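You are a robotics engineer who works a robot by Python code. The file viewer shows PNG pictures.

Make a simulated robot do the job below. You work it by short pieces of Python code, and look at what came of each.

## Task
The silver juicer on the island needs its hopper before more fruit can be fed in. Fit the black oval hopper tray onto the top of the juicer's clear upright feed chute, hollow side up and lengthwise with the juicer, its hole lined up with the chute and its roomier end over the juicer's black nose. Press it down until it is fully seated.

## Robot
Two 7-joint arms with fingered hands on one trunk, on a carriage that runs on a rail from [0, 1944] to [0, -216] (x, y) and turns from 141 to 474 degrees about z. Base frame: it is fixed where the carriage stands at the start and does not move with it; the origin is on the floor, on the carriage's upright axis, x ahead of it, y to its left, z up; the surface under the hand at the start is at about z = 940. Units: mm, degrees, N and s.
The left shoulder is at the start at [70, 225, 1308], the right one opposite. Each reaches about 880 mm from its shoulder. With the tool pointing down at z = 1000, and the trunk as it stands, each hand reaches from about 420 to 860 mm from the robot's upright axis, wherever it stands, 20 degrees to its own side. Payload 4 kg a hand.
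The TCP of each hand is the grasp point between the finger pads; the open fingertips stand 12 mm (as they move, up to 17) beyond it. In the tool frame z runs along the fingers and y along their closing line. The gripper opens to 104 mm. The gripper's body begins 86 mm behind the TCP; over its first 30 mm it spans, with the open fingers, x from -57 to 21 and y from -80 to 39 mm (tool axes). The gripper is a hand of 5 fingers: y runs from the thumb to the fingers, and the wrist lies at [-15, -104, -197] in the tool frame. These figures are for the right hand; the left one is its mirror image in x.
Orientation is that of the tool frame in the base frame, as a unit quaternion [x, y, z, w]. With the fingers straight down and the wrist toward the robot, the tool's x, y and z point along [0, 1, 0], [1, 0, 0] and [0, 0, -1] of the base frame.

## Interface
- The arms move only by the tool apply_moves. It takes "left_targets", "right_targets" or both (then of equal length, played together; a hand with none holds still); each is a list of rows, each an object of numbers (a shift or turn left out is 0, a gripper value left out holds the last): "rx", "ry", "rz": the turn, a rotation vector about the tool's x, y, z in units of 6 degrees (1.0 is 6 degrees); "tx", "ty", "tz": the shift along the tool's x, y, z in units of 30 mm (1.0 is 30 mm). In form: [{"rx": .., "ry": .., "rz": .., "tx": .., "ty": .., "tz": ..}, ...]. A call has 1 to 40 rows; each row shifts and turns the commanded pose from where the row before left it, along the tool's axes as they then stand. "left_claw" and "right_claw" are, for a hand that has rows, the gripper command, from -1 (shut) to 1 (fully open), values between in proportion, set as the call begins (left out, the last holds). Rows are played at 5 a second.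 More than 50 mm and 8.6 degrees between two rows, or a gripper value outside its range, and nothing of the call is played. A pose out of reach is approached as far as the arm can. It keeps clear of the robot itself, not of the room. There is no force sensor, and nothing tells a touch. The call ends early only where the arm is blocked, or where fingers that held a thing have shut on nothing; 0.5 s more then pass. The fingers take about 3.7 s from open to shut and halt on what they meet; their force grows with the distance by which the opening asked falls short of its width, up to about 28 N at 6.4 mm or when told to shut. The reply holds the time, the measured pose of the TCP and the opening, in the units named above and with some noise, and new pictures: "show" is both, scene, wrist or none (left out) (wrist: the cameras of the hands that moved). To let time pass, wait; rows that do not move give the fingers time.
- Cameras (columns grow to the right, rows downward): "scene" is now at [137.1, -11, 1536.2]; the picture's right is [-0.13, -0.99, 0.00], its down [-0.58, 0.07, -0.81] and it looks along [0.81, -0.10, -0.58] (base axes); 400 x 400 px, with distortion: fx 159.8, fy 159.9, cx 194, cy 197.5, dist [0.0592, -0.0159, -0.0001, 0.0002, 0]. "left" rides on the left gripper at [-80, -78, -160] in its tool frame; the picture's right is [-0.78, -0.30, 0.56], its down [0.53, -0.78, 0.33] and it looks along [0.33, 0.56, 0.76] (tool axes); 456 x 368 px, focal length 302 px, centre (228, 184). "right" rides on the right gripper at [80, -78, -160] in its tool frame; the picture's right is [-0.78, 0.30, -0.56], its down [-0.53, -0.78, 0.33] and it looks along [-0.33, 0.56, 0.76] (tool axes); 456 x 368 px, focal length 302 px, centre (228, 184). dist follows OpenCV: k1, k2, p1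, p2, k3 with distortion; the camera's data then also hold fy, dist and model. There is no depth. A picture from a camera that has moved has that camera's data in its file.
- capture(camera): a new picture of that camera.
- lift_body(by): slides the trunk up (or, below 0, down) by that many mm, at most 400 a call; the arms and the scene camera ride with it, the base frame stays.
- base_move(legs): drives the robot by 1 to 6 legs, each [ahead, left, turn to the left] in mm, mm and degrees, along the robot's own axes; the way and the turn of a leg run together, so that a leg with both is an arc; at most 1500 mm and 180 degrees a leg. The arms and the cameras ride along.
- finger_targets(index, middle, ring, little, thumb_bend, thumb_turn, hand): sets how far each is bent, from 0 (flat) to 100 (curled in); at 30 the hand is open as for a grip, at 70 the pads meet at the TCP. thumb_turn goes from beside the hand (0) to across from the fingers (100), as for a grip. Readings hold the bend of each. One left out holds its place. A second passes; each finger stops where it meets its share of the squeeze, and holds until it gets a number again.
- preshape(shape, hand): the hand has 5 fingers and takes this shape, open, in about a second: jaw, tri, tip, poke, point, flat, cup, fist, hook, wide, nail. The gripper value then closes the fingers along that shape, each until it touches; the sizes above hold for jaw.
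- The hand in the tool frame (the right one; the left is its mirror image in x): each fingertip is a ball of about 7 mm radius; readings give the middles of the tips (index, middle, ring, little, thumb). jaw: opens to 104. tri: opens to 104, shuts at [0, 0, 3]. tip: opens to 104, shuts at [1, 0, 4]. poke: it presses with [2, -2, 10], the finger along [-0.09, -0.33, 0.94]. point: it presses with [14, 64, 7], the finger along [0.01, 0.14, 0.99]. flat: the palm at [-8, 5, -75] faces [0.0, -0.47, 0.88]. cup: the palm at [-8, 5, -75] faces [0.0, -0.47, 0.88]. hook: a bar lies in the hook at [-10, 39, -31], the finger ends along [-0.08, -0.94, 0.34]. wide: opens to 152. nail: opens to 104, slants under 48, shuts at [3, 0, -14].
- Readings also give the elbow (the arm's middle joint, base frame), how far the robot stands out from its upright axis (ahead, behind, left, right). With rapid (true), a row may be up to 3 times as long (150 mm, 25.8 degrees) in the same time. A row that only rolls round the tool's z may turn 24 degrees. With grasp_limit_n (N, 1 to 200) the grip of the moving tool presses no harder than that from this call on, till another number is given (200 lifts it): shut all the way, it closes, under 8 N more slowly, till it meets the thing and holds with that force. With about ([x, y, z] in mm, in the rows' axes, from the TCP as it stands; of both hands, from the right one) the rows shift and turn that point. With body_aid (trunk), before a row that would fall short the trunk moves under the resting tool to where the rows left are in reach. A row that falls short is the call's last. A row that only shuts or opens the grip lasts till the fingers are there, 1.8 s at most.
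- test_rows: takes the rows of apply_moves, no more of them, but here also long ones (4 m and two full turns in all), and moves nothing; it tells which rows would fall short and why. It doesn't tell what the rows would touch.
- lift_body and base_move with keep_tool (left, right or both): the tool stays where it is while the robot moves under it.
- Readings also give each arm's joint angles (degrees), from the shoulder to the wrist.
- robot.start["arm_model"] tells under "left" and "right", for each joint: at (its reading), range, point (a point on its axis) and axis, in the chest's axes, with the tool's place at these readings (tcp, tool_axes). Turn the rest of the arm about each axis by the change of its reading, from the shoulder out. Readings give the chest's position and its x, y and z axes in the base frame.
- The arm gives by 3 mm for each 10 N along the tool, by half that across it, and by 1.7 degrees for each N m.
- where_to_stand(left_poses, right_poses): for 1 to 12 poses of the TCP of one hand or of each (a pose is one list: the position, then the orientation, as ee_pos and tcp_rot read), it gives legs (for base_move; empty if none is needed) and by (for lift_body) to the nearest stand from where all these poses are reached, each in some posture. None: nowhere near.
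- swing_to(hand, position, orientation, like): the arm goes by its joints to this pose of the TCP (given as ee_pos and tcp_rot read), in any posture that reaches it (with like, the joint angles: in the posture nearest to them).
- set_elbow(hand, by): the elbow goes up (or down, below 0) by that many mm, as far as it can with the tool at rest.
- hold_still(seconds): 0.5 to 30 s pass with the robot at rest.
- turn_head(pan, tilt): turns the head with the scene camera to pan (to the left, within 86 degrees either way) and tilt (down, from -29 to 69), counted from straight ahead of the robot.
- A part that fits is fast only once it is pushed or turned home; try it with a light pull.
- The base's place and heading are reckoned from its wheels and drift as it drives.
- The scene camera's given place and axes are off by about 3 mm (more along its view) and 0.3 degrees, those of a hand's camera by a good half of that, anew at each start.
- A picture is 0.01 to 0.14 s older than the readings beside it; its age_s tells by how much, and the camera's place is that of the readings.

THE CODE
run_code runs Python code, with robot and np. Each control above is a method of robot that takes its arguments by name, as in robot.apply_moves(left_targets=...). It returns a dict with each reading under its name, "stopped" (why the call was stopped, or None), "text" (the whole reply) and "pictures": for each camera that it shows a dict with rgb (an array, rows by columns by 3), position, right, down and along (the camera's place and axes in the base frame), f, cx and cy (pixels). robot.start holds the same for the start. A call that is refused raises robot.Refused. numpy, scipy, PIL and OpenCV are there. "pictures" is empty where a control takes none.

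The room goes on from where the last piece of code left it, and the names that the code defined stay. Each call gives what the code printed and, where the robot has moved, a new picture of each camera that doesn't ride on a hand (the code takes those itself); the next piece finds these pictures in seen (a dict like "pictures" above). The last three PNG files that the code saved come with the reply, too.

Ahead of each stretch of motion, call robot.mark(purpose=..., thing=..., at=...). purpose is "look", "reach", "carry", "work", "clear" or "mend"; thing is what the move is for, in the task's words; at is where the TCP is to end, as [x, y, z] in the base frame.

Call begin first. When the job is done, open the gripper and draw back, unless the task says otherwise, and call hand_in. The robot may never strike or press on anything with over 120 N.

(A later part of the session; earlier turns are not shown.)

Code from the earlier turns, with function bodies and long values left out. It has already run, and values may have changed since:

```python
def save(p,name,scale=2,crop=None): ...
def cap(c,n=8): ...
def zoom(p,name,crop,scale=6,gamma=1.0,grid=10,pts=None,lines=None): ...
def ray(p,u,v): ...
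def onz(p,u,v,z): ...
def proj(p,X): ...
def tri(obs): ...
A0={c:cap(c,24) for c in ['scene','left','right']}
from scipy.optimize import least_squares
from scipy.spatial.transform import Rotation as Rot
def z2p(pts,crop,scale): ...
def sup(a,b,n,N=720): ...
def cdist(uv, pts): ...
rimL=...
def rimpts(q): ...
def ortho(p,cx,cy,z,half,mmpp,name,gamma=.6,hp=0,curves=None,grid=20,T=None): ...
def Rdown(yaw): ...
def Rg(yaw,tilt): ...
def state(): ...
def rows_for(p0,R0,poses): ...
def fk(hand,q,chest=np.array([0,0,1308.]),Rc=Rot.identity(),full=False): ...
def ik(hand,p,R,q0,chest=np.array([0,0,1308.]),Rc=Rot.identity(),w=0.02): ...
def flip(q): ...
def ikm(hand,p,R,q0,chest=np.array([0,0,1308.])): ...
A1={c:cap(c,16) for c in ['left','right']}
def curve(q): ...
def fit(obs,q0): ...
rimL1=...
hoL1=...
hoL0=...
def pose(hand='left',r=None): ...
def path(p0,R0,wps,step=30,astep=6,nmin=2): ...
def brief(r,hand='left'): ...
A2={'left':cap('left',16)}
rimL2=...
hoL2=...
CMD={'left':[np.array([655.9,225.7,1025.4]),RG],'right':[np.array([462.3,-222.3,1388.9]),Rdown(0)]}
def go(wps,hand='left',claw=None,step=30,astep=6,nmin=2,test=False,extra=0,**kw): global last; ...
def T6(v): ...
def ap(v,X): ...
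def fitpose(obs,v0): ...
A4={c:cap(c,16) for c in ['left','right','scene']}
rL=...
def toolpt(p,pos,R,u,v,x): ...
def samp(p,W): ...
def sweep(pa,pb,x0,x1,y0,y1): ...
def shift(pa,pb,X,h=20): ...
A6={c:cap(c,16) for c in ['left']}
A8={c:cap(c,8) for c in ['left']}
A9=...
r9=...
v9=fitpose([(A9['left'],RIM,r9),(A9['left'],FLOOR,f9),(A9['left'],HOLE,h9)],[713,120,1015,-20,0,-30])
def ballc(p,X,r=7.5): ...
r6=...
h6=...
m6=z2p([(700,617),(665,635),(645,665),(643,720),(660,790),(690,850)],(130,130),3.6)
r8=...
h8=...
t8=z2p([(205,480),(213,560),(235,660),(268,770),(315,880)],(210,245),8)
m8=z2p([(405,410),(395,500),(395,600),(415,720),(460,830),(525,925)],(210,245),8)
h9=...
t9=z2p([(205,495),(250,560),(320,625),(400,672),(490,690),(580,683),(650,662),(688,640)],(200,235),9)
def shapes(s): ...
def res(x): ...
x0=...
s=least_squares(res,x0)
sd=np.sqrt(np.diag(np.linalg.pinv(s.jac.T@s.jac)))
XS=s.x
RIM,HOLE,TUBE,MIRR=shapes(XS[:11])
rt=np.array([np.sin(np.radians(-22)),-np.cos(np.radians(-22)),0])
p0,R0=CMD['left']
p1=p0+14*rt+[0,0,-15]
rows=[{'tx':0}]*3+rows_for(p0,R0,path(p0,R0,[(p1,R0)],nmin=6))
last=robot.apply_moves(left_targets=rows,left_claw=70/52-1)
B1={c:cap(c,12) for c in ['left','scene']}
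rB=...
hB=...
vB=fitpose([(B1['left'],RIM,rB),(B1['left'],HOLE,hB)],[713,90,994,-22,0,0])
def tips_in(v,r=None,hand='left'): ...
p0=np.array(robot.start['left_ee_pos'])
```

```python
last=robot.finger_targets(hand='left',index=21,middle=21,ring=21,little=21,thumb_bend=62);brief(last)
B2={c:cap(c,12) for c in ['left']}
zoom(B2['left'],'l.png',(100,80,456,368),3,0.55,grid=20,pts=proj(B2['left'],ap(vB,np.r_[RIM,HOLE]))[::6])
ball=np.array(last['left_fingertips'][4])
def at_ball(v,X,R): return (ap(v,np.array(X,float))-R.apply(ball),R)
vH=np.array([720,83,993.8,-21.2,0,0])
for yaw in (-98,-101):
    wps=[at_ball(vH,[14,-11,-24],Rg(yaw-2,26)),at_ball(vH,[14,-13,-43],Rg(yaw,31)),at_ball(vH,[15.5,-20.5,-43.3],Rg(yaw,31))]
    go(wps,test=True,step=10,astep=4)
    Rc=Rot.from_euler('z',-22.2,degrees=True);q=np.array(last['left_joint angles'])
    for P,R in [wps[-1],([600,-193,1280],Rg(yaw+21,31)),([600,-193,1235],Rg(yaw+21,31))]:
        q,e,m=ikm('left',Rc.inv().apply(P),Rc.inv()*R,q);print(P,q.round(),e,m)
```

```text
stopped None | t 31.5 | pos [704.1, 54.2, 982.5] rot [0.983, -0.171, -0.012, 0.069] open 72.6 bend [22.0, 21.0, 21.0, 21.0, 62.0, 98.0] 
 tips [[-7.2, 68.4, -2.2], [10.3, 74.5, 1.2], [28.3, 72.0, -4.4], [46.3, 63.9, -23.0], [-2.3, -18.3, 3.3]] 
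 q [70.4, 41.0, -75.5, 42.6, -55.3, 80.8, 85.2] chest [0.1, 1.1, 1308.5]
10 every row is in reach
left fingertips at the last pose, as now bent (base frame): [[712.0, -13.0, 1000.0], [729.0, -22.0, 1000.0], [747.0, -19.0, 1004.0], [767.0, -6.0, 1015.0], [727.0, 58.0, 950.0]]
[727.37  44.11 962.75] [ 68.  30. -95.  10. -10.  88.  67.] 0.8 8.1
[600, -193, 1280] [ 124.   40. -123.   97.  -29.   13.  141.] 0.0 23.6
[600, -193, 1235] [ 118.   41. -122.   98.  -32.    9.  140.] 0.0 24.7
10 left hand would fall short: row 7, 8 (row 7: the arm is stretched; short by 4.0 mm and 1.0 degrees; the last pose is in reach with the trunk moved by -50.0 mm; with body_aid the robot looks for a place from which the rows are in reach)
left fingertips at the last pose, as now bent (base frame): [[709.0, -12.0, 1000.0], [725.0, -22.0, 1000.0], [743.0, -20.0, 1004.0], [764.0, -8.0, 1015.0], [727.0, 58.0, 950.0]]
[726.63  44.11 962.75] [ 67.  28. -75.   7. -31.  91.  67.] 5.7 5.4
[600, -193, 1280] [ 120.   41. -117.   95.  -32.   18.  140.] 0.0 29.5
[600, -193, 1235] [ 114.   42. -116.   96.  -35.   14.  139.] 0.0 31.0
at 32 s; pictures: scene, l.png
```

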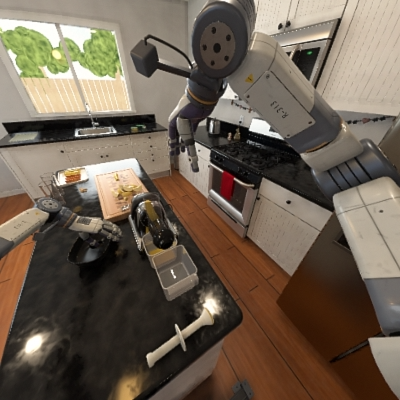

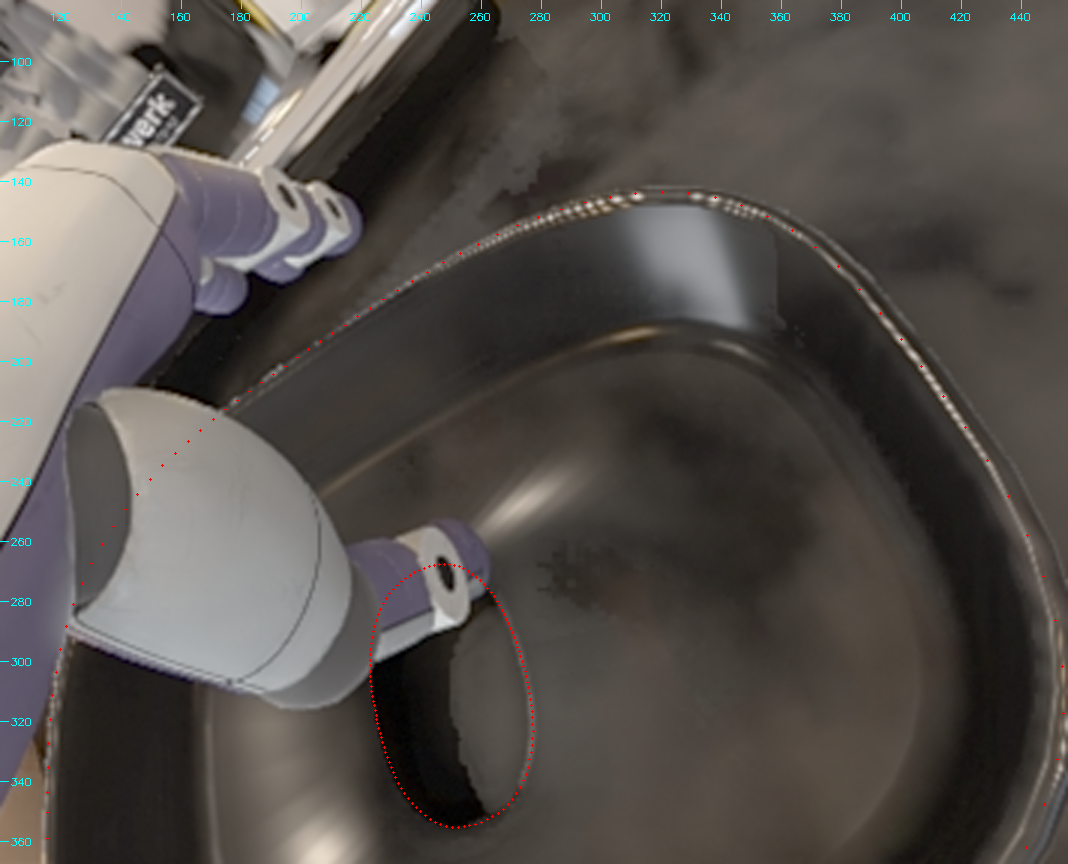

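```python
s=least_squares(lambda x:np.concatenate([cdist(proj(B1['left'],ap([x[0],x[1],x[2],x[3],0,0],C)),pts) for C,pts in [(RIM,rB),(HOLE,hB)]]),[720,84,993.8,-21]);print(s.x,np.std(s.fun))
vH=np.r_[s.x,0,0];print(ap(vH,np.array([13,0,-36.8])),ap(vB,np.array([13,0,-36.8])))
vH[2]=993.6
last=robot.lift_body(by=-90,keep_tool='both');brief(last);brief(last,'right')
CMD['left']=list(pose('left'));CMD['right']=list(pose('right'))
yaw=-102
wps=[at_ball(vH,[14,-11,-24],Rg(yaw-2,26)),at_ball(vH,[14,-13,-42.5],Rg(yaw,31)),at_ball(vH,[14.5,-20,-43.3],Rg(yaw,31))]
go(wps,step=8,astep=4)
print(tips_in(vH))
B3={c:cap(c,12) for c in ['left']}
zoom(B3['left'],'l.png',(100,80,456,368),3,0.55,grid=20,pts=proj(B3['left'],ap(vH,np.r_[RIM,HOLE]))[::6])
```

```text
[719.3   84.07 993.47 -22.19] 1.3606251025474072
[731.34  79.16 956.67] [731.51  78.94 955.78]
stopped None | t 33.5 | pos [704.3, 53.8, 983.0] rot [0.983, -0.17, -0.012, 0.069] open 73.6 bend [22.0, 21.0, 21.0, 21.0, 62.0, 98.0] 
 tips [[-7.4, 69.0, -1.8], [10.3, 74.5, 1.2], [28.3, 72.0, -4.4], [46.3, 63.9, -23.0], [-2.3, -18.3, 3.3]] 
 q [79.2, 45.2, -77.8, 50.1, -53.8, 84.2, 93.8] chest [-0.5, -0.3, 1218.1]
stopped None | t 33.5 | pos [462.1, -223.0, 1388.1] rot [0.711, 0.704, 0.0, -0.001] open 103.8 bend [30.0, 30.0, 30.0, 30.0, 30.0, 97.0] 
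 tips [[6.5, 58.5, 3.1], [-10.6, 59.1, 3.4], [-27.7, 58.8, -0.1], [-42.9, 57.1, -18.4], [-0.4, -59.3, 2.4]] 
 q [114.2, 17.1, -55.0, 81.2, -99.4, 108.1, -138.2] chest [-0.5, -0.3, 1218.1]
stopped None | t 36.0 | pos [724.6, 45.9, 962.8] rot [0.958, -0.102, -0.029, 0.265] open 73.7 bend [22.0, 21.0, 21.0, 21.0, 62.0, 98.0] 
 tips [[-7.2, 69.0, -2.2], [10.3, 74.5, 1.2], [28.3, 72.0, -4.4], [46.3, 63.9, -23.0], [-2.3, -18.3, 3.3]] 
 q [69.6, 39.9, -67.1, 30.7, -38.1, 87.8, 81.8] chest [-0.7, -0.5, 1218.1]
 err [ 0.09 -0.01  0.25] [ 0.08  0.07 -0.18]
[[ 22.38 -91.75   6.57]
 [ 40.74 -95.08   6.45]
 [ 57.59 -87.     9.94]
 [ 72.47 -67.61  21.71]
 [ 14.61 -19.96 -43.03]]
at 36 s; pictures: scene, l.png
```

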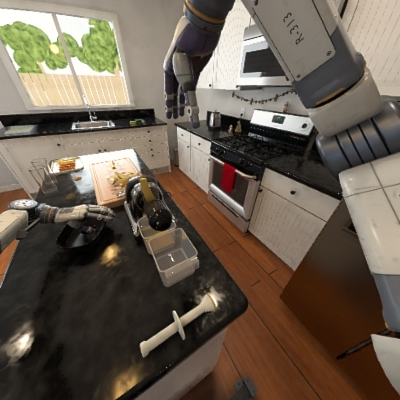

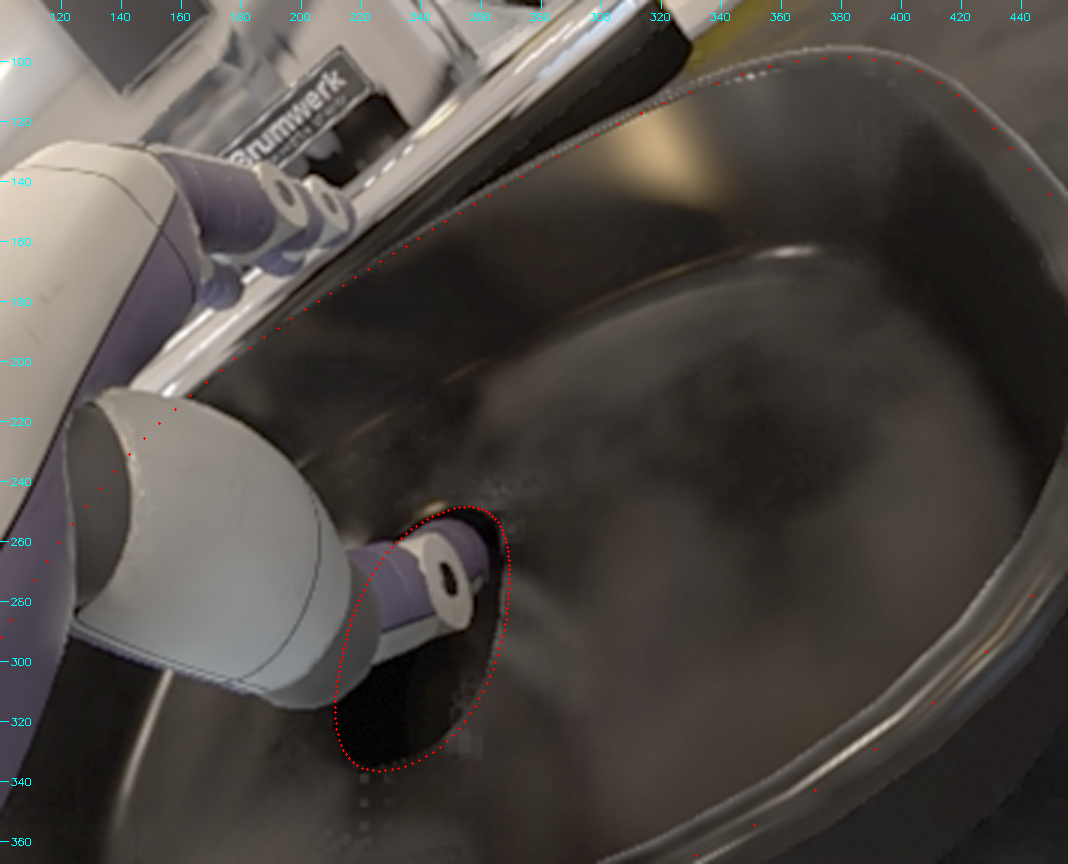

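```python
last=robot.finger_targets(hand='left',index=38,middle=40,ring=30,little=30,thumb_bend=65);brief(last)
print(tips_in(vH))
B4={c:cap(c,12) for c in ['left']}
zoom(B4['left'],'l.png',(100,80,456,368),3,0.55,grid=20,pts=proj(B4['left'],ap(vH,np.r_[RIM,HOLE]))[::6])
```

```text
stopped None | t 37.3 | pos [724.6, 46.1, 962.4] rot [0.958, -0.102, -0.029, 0.265] open 65.5 bend [24.0, 40.0, 30.0, 29.0, 49.0, 98.0] 
 tips [[-7.5, 66.9, -1.0], [11.1, 47.2, 3.6], [27.6, 60.0, 0.1], [43.1, 59.0, -20.4], [-6.0, -13.9, 3.1]] 
 q [69.6, 39.9, -67.1, 30.8, -38.0, 87.7, 81.8] chest [-0.6, -0.3, 1218.1]
[[ 21.8  -90.45   4.06]
 [ 37.57 -72.91 -10.04]
 [ 55.43 -79.08  -0.48]
 [ 68.74 -65.16  16.56]
 [ 11.53 -24.03 -41.  ]]
at 37 s; pictures: scene, l.png
```

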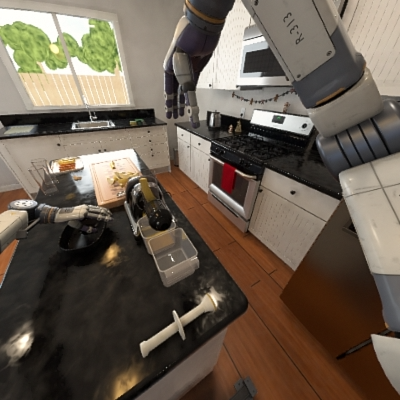

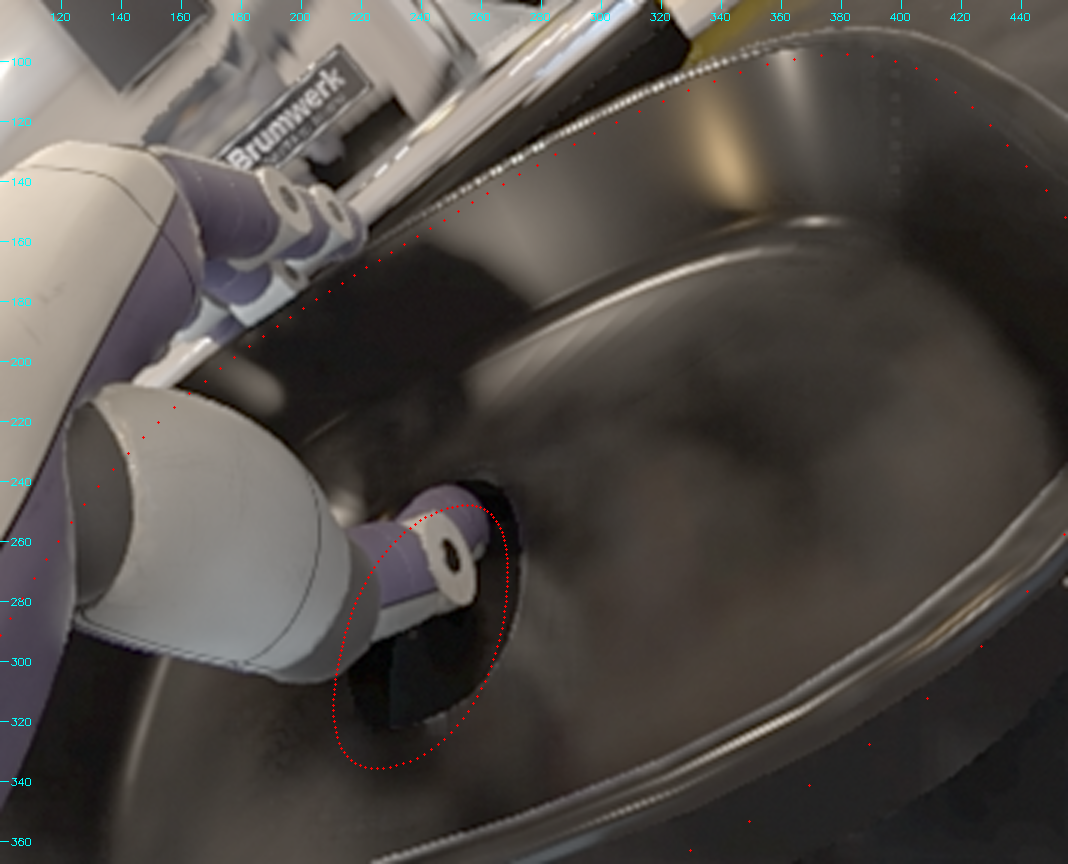

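```python
print(last['text'])
r4=z2p([(180,385),(260,325),(340,265),(430,213),(520,160),(620,105),(720,65),(830,38),(920,42),(1000,80),(1055,125),(1040,535),(960,610),(860,675),(780,715),(640,778),(500,828),(400,857)],(100,80),3)
h4=z2p([(455,482),(485,480),(510,497),(521,540),(518,600),(500,655),(465,698),(420,725),(380,725),(355,700)],(100,80),3)
v=fitpose([(B4['left'],RIM,r4),(B4['left'],HOLE,h4)],vH)
print(tips_in(v));print('collar low',ap(v,TUBE)[:,2].min())
vG=v
B5={c:cap(c,12) for c in ['left','right','scene']}
zoom(B5['left'],'l.png',(100,80,456,368),3,0.55,grid=20,pts=proj(B4['left'],ap(v,np.r_[RIM,HOLE]))[::6])
zoom(B5['right'],'r.png',(0,20,110,150),7,0.5,grid=10)
zoom(B5['scene'],'s.png',(20,185,130,275),8,0.5,grid=10)
```

```text
clock: 37.3
left_ee_pos: [724.6, 46.1, 962.4]
left_tcp_rot: [0.958, -0.102, -0.029, 0.265]
left_opening: 65.5
left_shape: fingers
left_bend: [24.0, 40.0, 30.0, 29.0, 49.0, 98.0]
left_fingertips: [[-7.5, 66.9, -1.0], [11.1, 47.2, 3.6], [27.6, 60.0, 0.1], [43.1, 59.0, -20.4], [-6.0, -13.9, 3.1]]
left_joint angles: [69.6, 39.9, -67.1, 30.8, -38.0, 87.7, 81.8]
left_elbow: [465.7, 274.1, 1131.2]
right_ee_pos: [461.9, -223.2, 1387.8]
right_tcp_rot: [0.711, 0.704, 0.0, -0.001]
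right_opening: 103.8
right_shape: jaw
right_bend: [30.0, 30.0, 30.0, 30.0, 30.0, 97.0]
right_fingertips: [[6.5, 58.5, 3.1], [-10.6, 59.1, 3.4], [-27.7, 58.8, -0.1], [-42.9, 57.1, -18.4], [-0.4, -59.3, 2.4]]
right_joint angles: [114.2, 17.2, -55.0, 81.3, -99.4, 108.1, -138.2]
right_elbow: [219.5, -426.0, 1364.7]
trunk travel left (down, up): [-713.0, 227.0]
robot x, y, heading: [-4.1, 2.3, -22.2]
stands out: [711.0, 938.0, 2050.0, 451.0]
chest position: [-0.6, -0.3, 1218.1]
chest axes: [[0.9252, -0.3795, -0.0001], [0.3795, 0.9252, -0.0001], [0.0001, 0.0, 1.0]]
head pan, tilt: [-7.2, 35.5]
pose [711.84  80.47 994.56 -18.38  -2.86   0.3 ] rms 0.84 sd [0.24 0.28 0.27 0.65 0.29 0.25]
[[ 21.82 -85.92   2.45]
 [ 37.99 -69.54 -12.56]
 [ 55.86 -76.84  -3.84]
 [ 70.89 -63.75  12.41]
 [ 13.74 -19.19 -42.6 ]]
collar low 939.6449761636194
at 37 s; pictures: l.png, r.png, s.png
```

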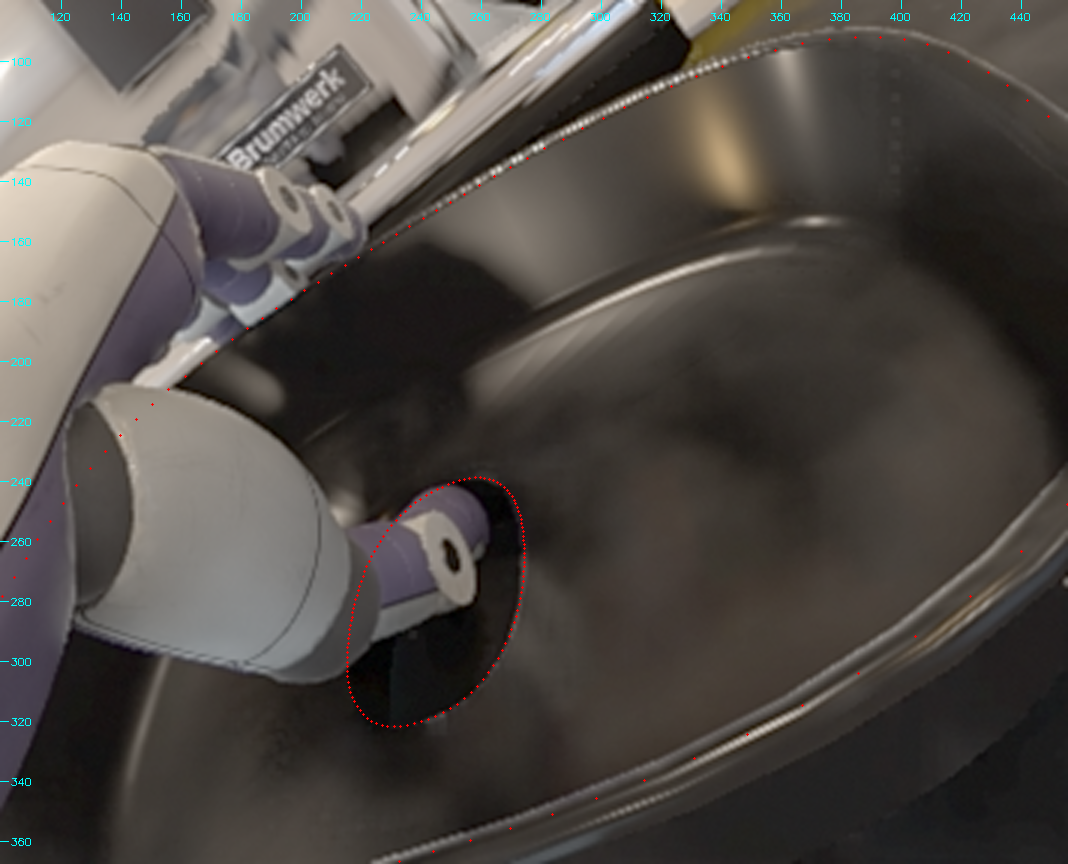

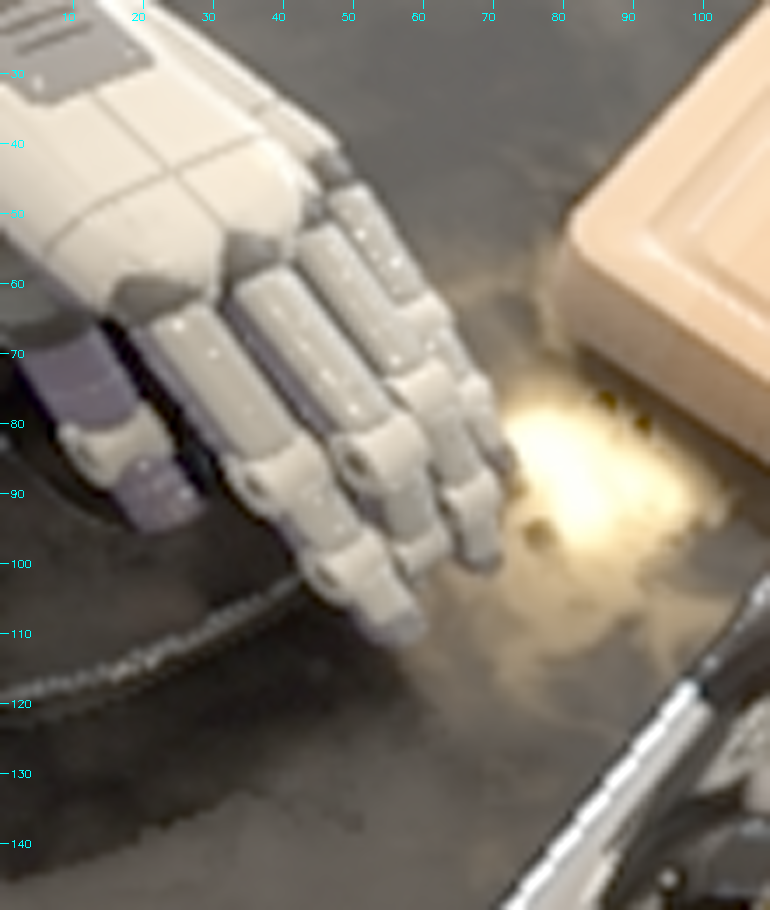

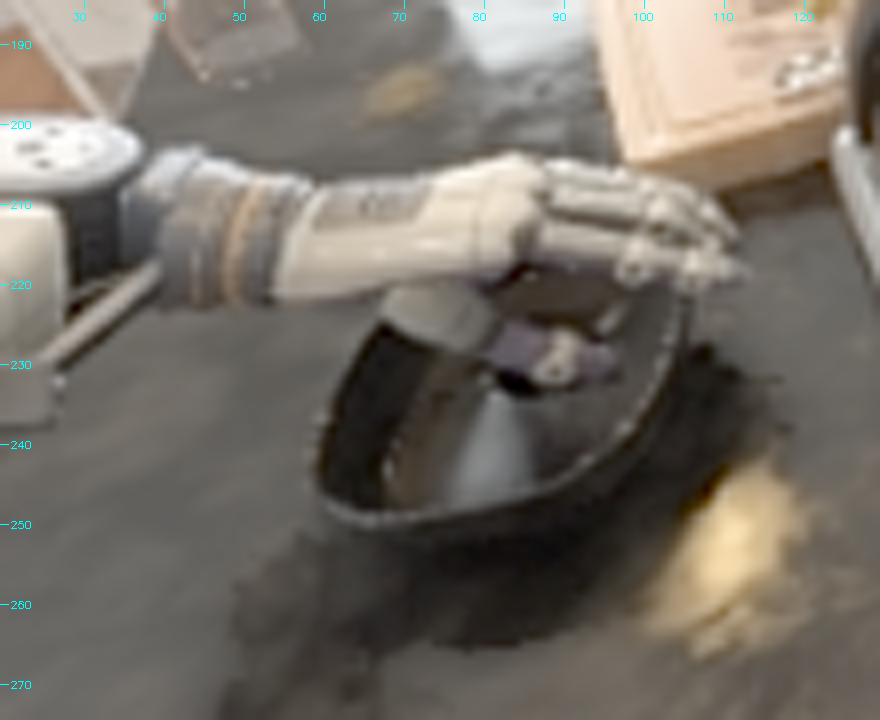

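```python
last=robot.finger_targets(hand='left',index=42);brief(last)
print(tips_in(vG))
B6={c:cap(c,12) for c in ['left','right']}
zoom(B6['left'],'l.png',(100,80,456,368),3,0.55,grid=20,pts=proj(B4['left'],ap(vG,np.r_[RIM,HOLE]))[::6])
p,R=pose();W=R.apply(last['left_fingertips'])+p
zoom(B6['right'],'r.png',(0,20,110,150),7,0.5,grid=10,pts=np.concatenate([ballc(B6['right'],w) for w in W]+[proj(B6['right'],ap(vG,np.r_[RIM,HOLE]))[::6]]))
```

```text
stopped None | t 38.5 | pos [724.4, 46.2, 962.5] rot [0.958, -0.102, -0.029, 0.265] open 60.0 bend [28.0, 40.0, 30.0, 29.0, 65.0, 99.0] 
 tips [[-7.2, 60.9, 1.9], [12.0, 46.7, 4.0], [27.6, 60.0, 0.1], [43.4, 57.6, -19.9], [-3.1, -14.5, 1.8]] 
 q [69.6, 39.9, -67.1, 30.8, -38.0, 87.7, 81.8] chest [-0.8, -0.4, 1218.1]
[[ 21.22 -82.25  -3.01]
 [ 38.62 -69.19 -13.09]
 [ 55.64 -76.81  -3.73]
 [ 70.81 -62.75  11.35]
 [ 16.32 -17.67 -41.83]]
at 39 s; pictures: scene, l.png, r.png
```

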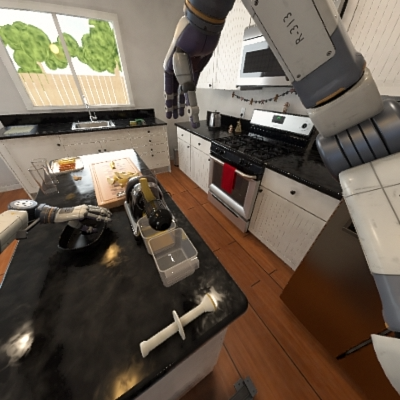

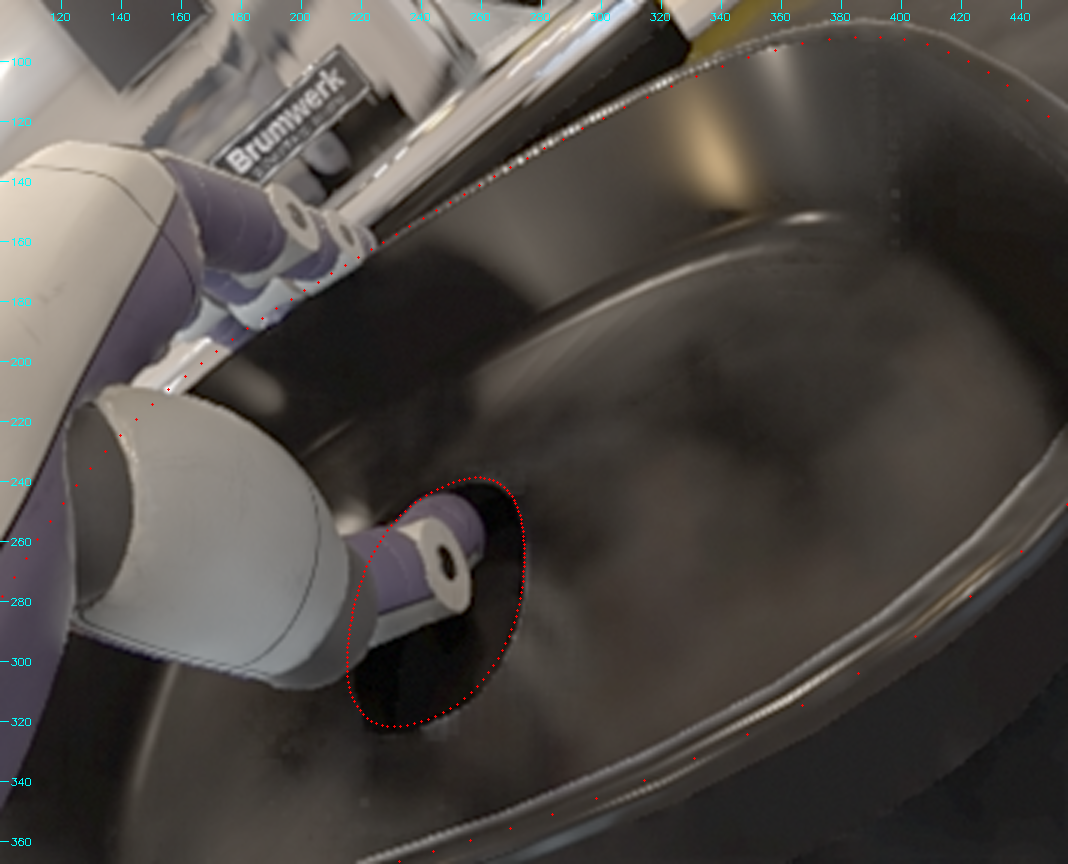

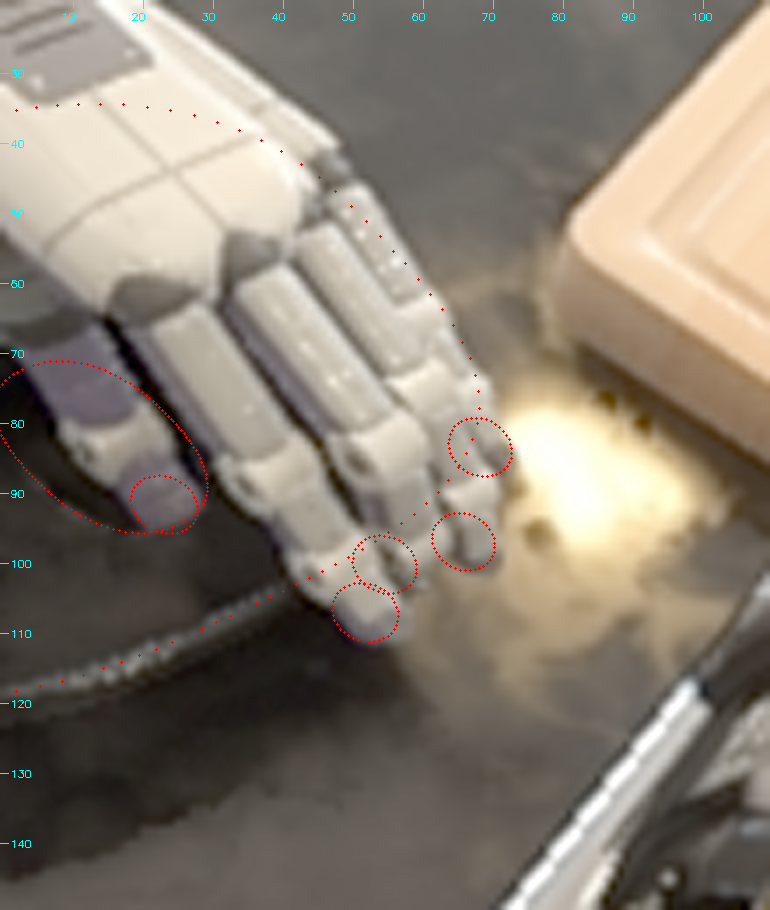

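```python
robot.mark(purpose="carry",thing="black oval hopper tray",at=[596,-190,1245])
p0,R0=CMD['left']
go([(p0+[0,0,30],R0)],step=8)
B7={c:cap(c,12) for c in ['left','right']}
zoom(B7['left'],'l.png',(100,80,456,368),3,0.55,grid=20,pts=proj(B4['left'],ap(vG,np.r_[RIM,HOLE]))[::6])
zoom(B7['right'],'r.png',(0,10,110,140),7,0.5,grid=10)
```

```text
stopped None | t 39.9 | pos [725.0, 46.4, 991.5] rot [0.958, -0.103, -0.029, 0.265] open 59.7 bend [28.0, 40.0, 30.0, 29.0, 65.0, 99.0] 
 tips [[-7.2, 60.9, 1.9], [12.0, 46.7, 4.0], [27.6, 60.0, 0.1], [43.4, 57.6, -19.9], [-4.7, -14.1, 2.8]] 
 q [71.5, 42.2, -66.9, 35.2, -38.2, 87.1, 85.6] chest [-0.6, -0.3, 1218.1]
 err [ 0.49  0.49 -1.05] [ 0.08  0.04 -0.29]
at 40 s; pictures: scene, l.png, r.png
```

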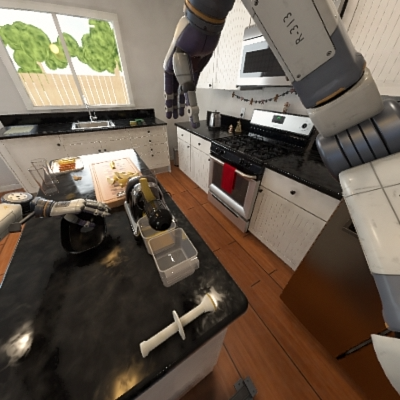

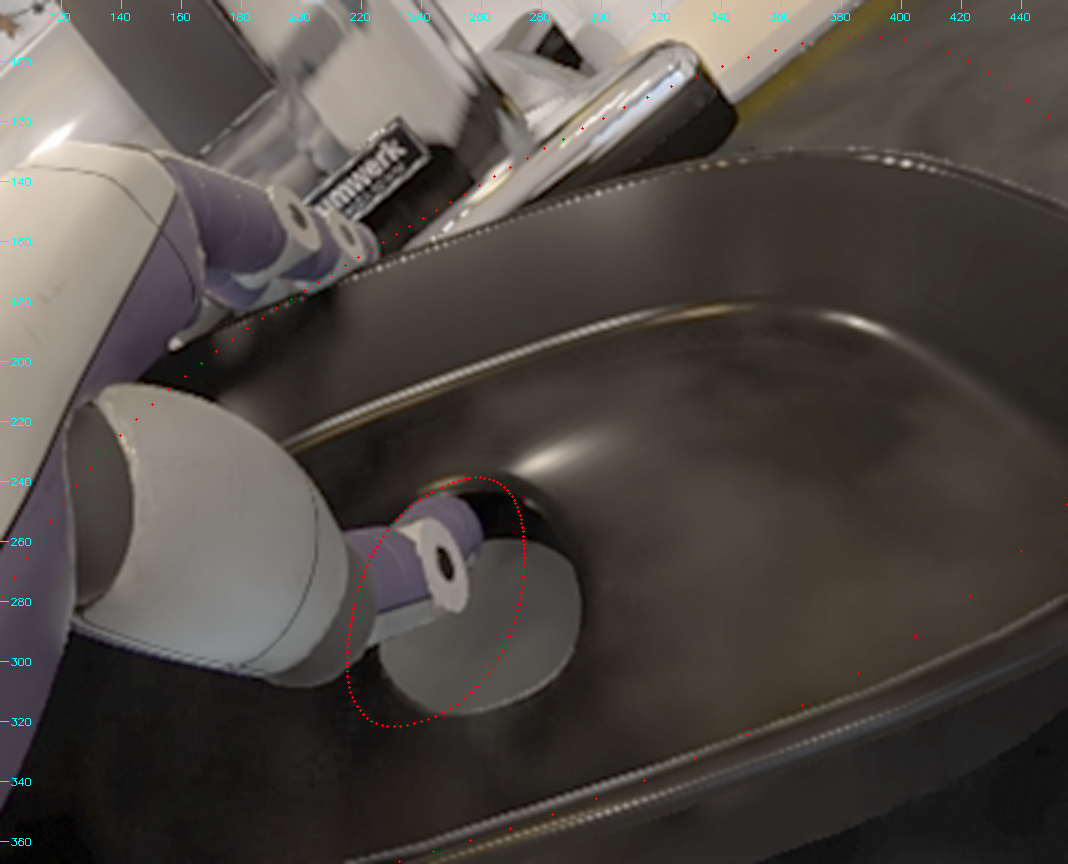

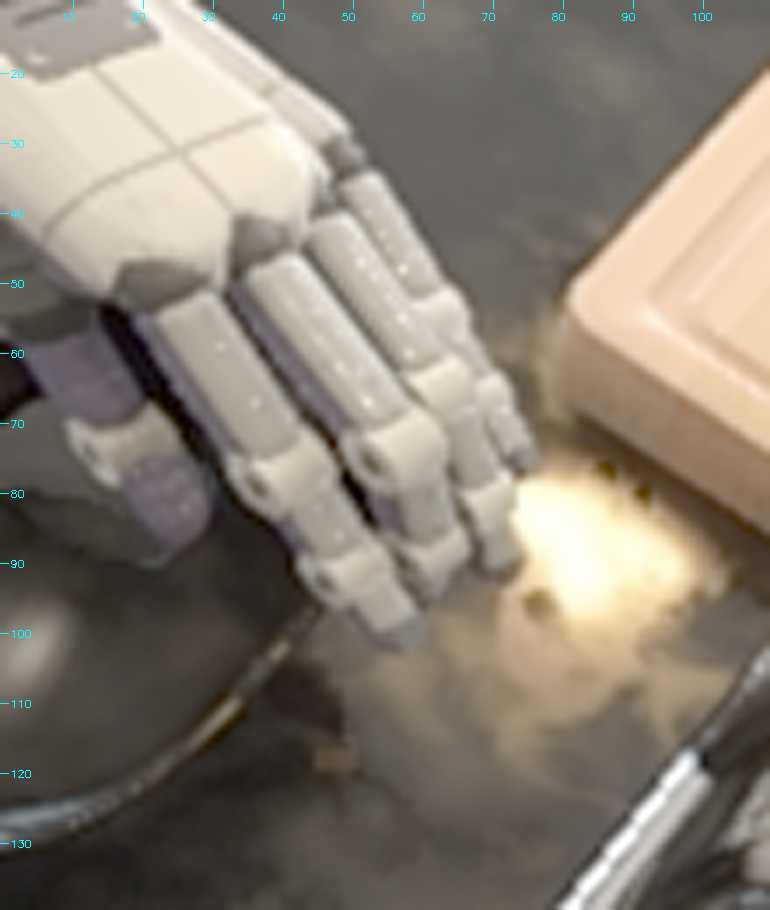

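```python
r7=z2p([(150,372),(230,328),(300,296),(380,265),(460,238),(560,205),(660,175),(780,155),(900,160),(980,183),(1050,212),(1050,625),(950,672),(850,712),(740,755),(620,797),(500,832),(420,853)],(100,80),3)
h7=z2p([(460,492),(500,493),(540,515),(570,555),(582,610),(572,655),(535,692),(485,712),(435,712),(397,688),(380,655)],(100,80),3)
t7=z2p([(487,540),(520,538),(548,547),(568,562)],(100,80),3)
r7r=z2p([(310,620),(270,660),(220,718),(170,768),(110,803),(30,825)],(0,10),7)
v7=fitpose([(B7['left'],RIM,r7),(B7['left'],HOLE,h7),(B7['left'],TUBE,t7),(B7['right'],RIM,r7r)],[700,80,1010,0,-25,0])
print(tips_in(v7))
CORN=sup(86,59.5,2.9)+[0,0,-33]
print('low',ap(v7,TUBE)[:,2].min(),ap(v7,CORN)[:,2].min())
p,R=pose()
ROUT=sup(99.2,71.4,2.89)+[0,0,-1]
def rimtool(v,p,R):
    X=R.inv().apply(ap(v,ROUT)-p);X=X[X[:,1]>-5]
    for x in (-7,11,28,43): print(x,X[np.abs(X[:,0]-x).argmin()])
rimtool(v7,p,R);rimtool(vG,np.array([724.6, 46.1, 962.4]),R)
p0=np.array(robot.start['left_ee_pos'])
for nm,uv,x in [('PIP',(297,215),-15),('DIP',(347,237),-14.5),('thIP',(445,565),-13.5)]:
    u,v=z2p([uv],(100,80),3)[0];print(nm,toolpt(A0['left'],p0,Rdown(0),u,v,x))
for nm,uv,x in [('iPIP',(258,487),-15),('iDIP',(323,575),-14.5),('mPIP',(373,463),3),('mDIP',(400,565),4),('rDIP',(462,510),21)]:
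    u,v=z2p([uv],(0,10),7)[0];print(nm,toolpt(B7['right'],p,R,u,v,x))
B7['scene']=cap('scene',12)
zoom(B7['left'],'l.png',(140,120,250,220),9,0.55,grid=10,pts=np.concatenate([ballc(B7['left'],w) for w in R.apply(last['left_fingertips'])+p]+[proj(B7['left'],ap(v7,ROUT))[::3]]))
zoom(B7['scene'],'s.png',(20,185,130,275),8,0.5,grid=10,pts=proj(B7['scene'],ap(v7,RIM))[::12])
```

```text
pose [ 698.38   77.67 1011.61   -2.68  -19.99   -2.91] rms 0.64 sd [0.38 0.39 0.34 0.47 0.31 0.24]
[[ 14.65 -81.41   0.73]
 [ 31.05 -72.88 -14.53]
 [ 47.52 -84.99 -10.31]
 [ 69.54 -75.93  -0.92]
 [ 13.51 -16.82 -37.47]]
low 956.7438419777112 950.7020099315079
-7 [-7.18 51.27 -1.82]
11 [11.1  51.07 -9.83]
28 [ 27.69  49.02 -18.25]
43 [ 42.97  43.93 -27.95]
-7 [-7.18 52.4  -5.67]
11 [11.11 53.36 -6.19]
28 [27.61 52.63 -7.61]
43 [ 43.32  49.6  -10.37]
PIP [-15.    47.38 -36.33]
DIP [-14.5   52.77 -15.71]
thIP [-13.5  -27.42 -22.86]
iPIP [-15.    47.06 -33.81]
iDIP [-14.5   57.74 -13.74]
mPIP [  3.    65.96 -38.53]
mDIP [ 4.   60.63 -7.87]
rDIP [ 21.    67.34 -17.43]
at 40 s; pictures: l.png, s.png
```

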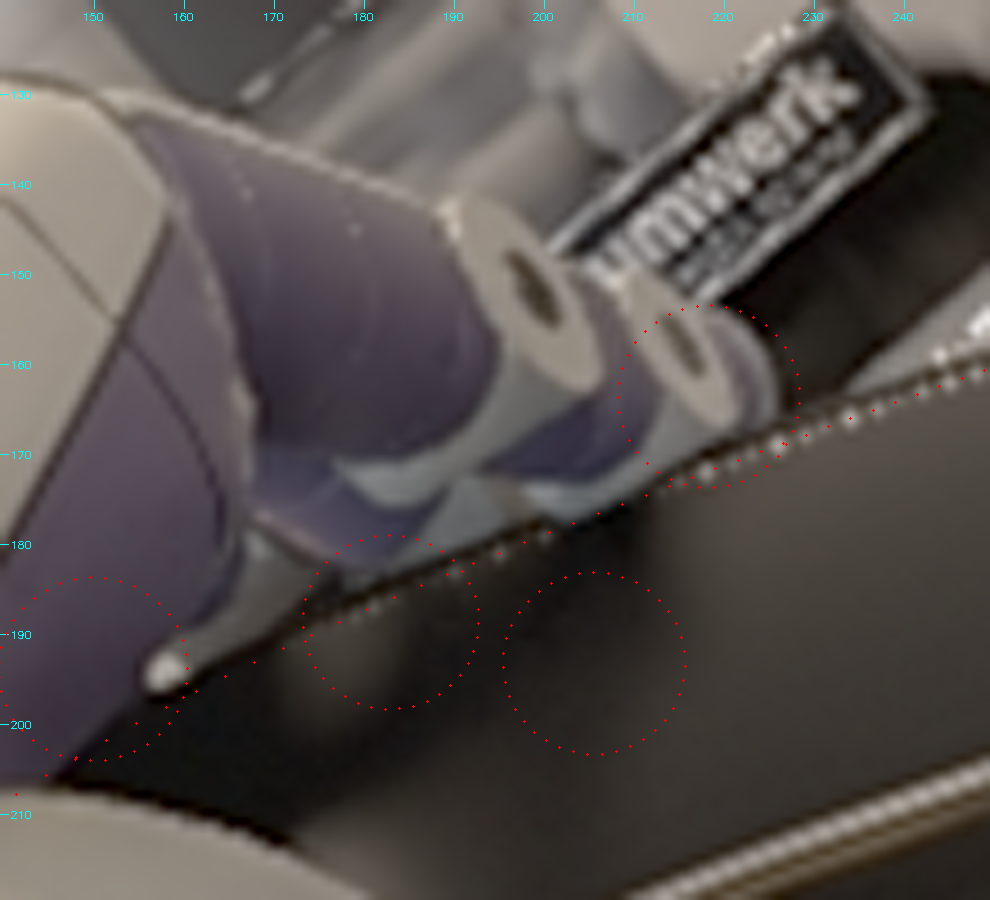

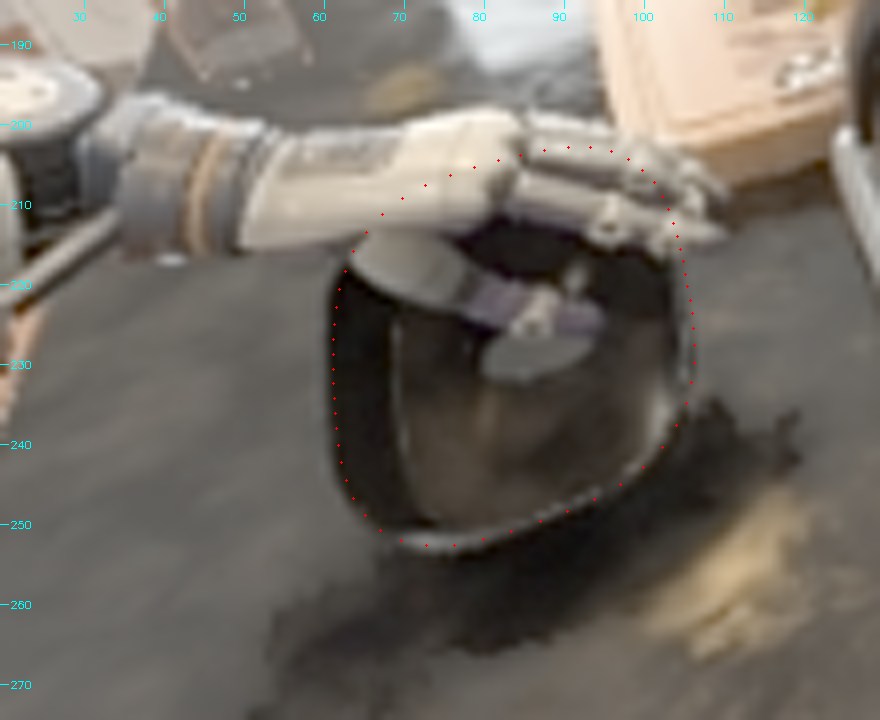

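```python
robot.mark(purpose="mend",thing="black oval hopper tray",at=[724,47,961])
ball=np.array([-4.5,-14.2,2.8])
p0,R0=CMD['left'];b0=p0+R0.apply(ball);print(b0)
R2=Rg(-102,34);b1=np.array([b0[0],b0[1],950.0])
go([(b1-R2.apply(ball),R2)],step=7)
last=robot.finger_targets(hand='left',middle=31,ring=31);brief(last)
C1={c:cap(c,12) for c in ['left','right']}
zoom(C1['left'],'l.png',(100,60,456,368),3,0.55,grid=20)
zoom(C1['right'],'r.png',(0,20,110,150),7,0.5,grid=10)
```

```text
[722.34  57.34 982.84]
stopped None | t 41.5 | pos [724.5, 44.4, 962.1] rot [0.951, -0.101, -0.032, 0.29] open 58.6 bend [28.0, 39.0, 30.0, 30.0, 50.0, 99.0] 
 tips [[-7.2, 60.9, 1.9], [10.1, 47.1, 4.0], [27.8, 59.5, 0.3], [43.4, 57.6, -19.9], [-4.9, -11.6, 1.3]] 
 q [68.9, 38.4, -65.6, 26.8, -36.4, 90.1, 79.7] chest [-0.4, -0.5, 1217.9]
 err [-0.12 -2.03  1.84] [ 0.09  0.11 -0.16]
stopped None | t 42.5 | pos [725.1, 46.0, 959.5] rot [0.951, -0.102, -0.031, 0.29] open 59.0 bend [27.0, 31.0, 31.0, 30.0, 66.0, 99.0] 
 tips [[-7.8, 62.1, 1.2], [9.2, 56.7, 5.2], [27.2, 58.0, -0.4], [43.4, 57.6, -19.9], [-4.9, -11.6, 1.3]] 
 q [68.8, 38.4, -65.6, 26.9, -36.4, 90.0, 79.6] chest [-0.1, -0.3, 1217.8]
at 43 s; pictures: scene, l.png, r.png
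```

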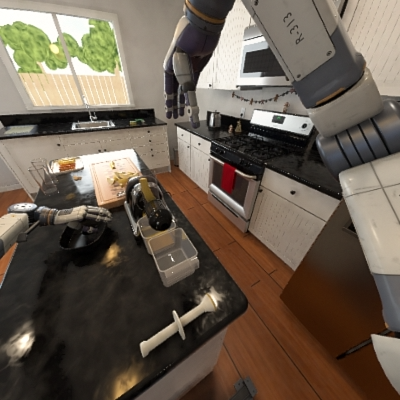

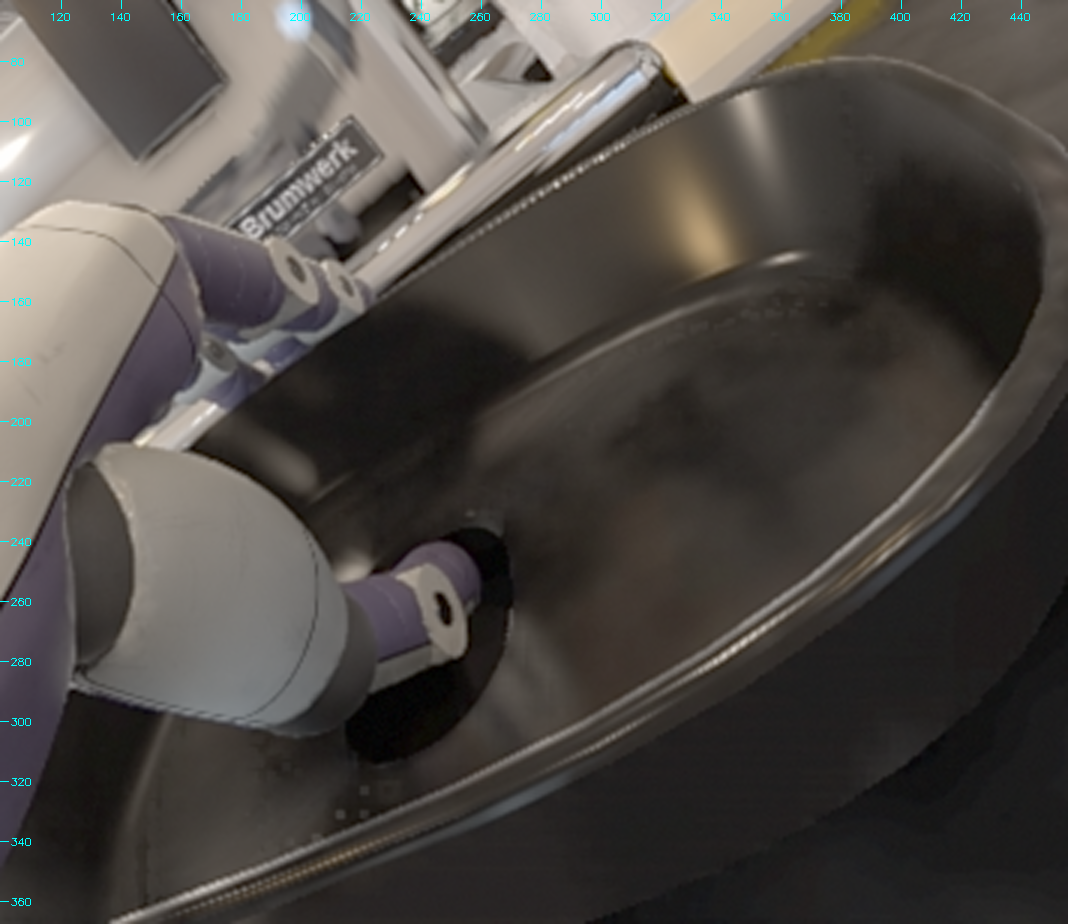

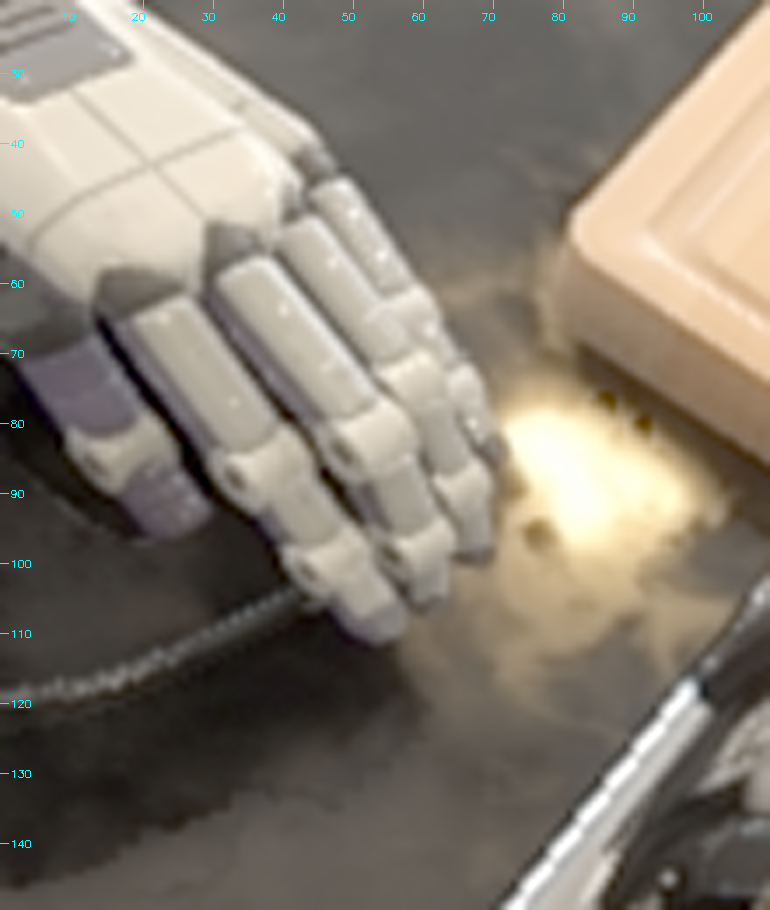

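```python
rC=z2p([(200,440),(280,375),(380,298),(470,240),(560,183),(650,128),(750,85),(850,66),(930,80),(1000,125),(1045,185),(1058,290),(1020,385),(960,465),(880,548),(760,632),(640,703),(500,783),(350,848),(200,908)],(100,60),3)
hC=z2p([(400,562),(435,540),(470,528),(495,532),(509,560),(512,610),(500,665),(470,712),(425,748),(385,763),(357,755),(346,735)],(100,60),3)
rCr=z2p([(290,600),(230,630),(170,660),(100,685),(20,698)],(0,20),7)
vC=fitpose([(C1['left'],RIM,rC),(C1['left'],HOLE,hC)],vG)
s=least_squares(lambda x:np.concatenate([cdist(proj(C1['left'],ap([x[0],x[1],993.8,x[2],0,0],C)),pts) for C,pts in [(RIM,rC),(HOLE,hC)]]),[712,80,-18]);print(s.x,np.std(s.fun))
vC2=np.array([s.x[0],s.x[1],993.8,s.x[2],0,0])
for v in (vC,vC2):
    print(tips_in(v));rimtool(v,*pose());print(cdist(proj(C1['right'],ap(v,RIM)),rCr))
```

```text
pose [713.92  78.06 992.85 -17.62   0.22  -0.44] rms 0.88 sd [0.16 0.28 0.22 0.54 0.18 0.18]
[714.15  78.97 -18.07] 1.1912101221693816
[[ 17.48 -79.88  -0.24]
 [ 34.22 -76.    -6.48]
 [ 51.92 -72.32  -1.  ]
 [ 66.94 -59.76  15.11]
 [ 14.81 -18.46 -40.99]]
-7 [-6.85 54.51 -2.91]
11 [11.14 54.93 -2.53]
28 [28.17 53.84 -3.15]
43 [43.   50.96 -4.97]
[-0.43 -0.73 -1.36 -1.57 -1.02]
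[[ 18.17 -80.67  -0.65]
 [ 34.85 -76.71  -6.98]
 [ 52.55 -72.84  -1.6 ]
 [ 67.53 -60.04  14.36]
 [ 14.86 -19.59 -41.85]]
-7 [-6.73 54.1  -3.75]
11 [11.34 54.64 -3.39]
28 [27.63 53.72 -4.  ]
43 [43.32 50.76 -5.99]
[-1.05 -1.41 -2.08 -2.31 -1.72]
at 43 s; pictures: none, as the robot has not moved
```

```python
p0,R0=CMD['left'];piv=np.array([5,55,-3.]);R2=Rg(-102,35.5)
go([(p0+R0.apply(piv)-R2.apply(piv)+[0,0,-1.0],R2)],nmin=2)
last=robot.finger_targets(hand='left',index=34,middle=33,ring=32,thumb_bend=76);brief(last)
print(tips_in(vC))
C2={c:cap(c,8) for c in ['left']}
zoom(C2['left'],'l0.png',(100,60,456,368),3,0.55,grid=20,pts=proj(C2['left'],ap(vC,np.r_[RIM,HOLE]))[::6])
```

```text
stopped None | t 43.1 | pos [724.3, 45.9, 958.4] rot [0.948, -0.1, -0.031, 0.301] open 58.8 bend [27.0, 31.0, 31.0, 30.0, 67.0, 99.0] 
 tips [[-7.8, 62.1, 1.2], [9.2, 56.7, 5.2], [27.2, 58.0, -0.4], [43.4, 57.6, -19.9], [-4.7, -11.8, 2.4]] 
 q [68.5, 37.8, -65.0, 25.3, -35.7, 90.9, 78.6] chest [-0.1, -0.4, 1217.8]
 err [-0.14  0.34  0.28] [ 0.26 -0.14 -0.02]
stopped None | t 44.0 | pos [724.4, 46.3, 958.8] rot [0.948, -0.102, -0.031, 0.299] open 55.2 bend [27.0, 33.0, 32.0, 30.0, 73.0, 99.0] 
 tips [[-5.9, 62.1, 0.2], [12.3, 56.1, 4.1], [28.0, 57.0, 0.1], [43.4, 57.6, -19.9], [-3.6, -8.6, 3.0]] 
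 q [68.7, 37.7, -65.2, 25.2, -35.8, 91.1, 78.6] chest [-0.2, -0.2, 1217.9]
[[ 18.42 -78.43   0.86]
 [ 36.33 -74.01  -5.63]
 [ 51.79 -71.02  -1.72]
 [ 65.99 -58.78  15.19]
 [ 15.69 -21.82 -41.56]]
at 44 s; pictures: scene, l0.png
```

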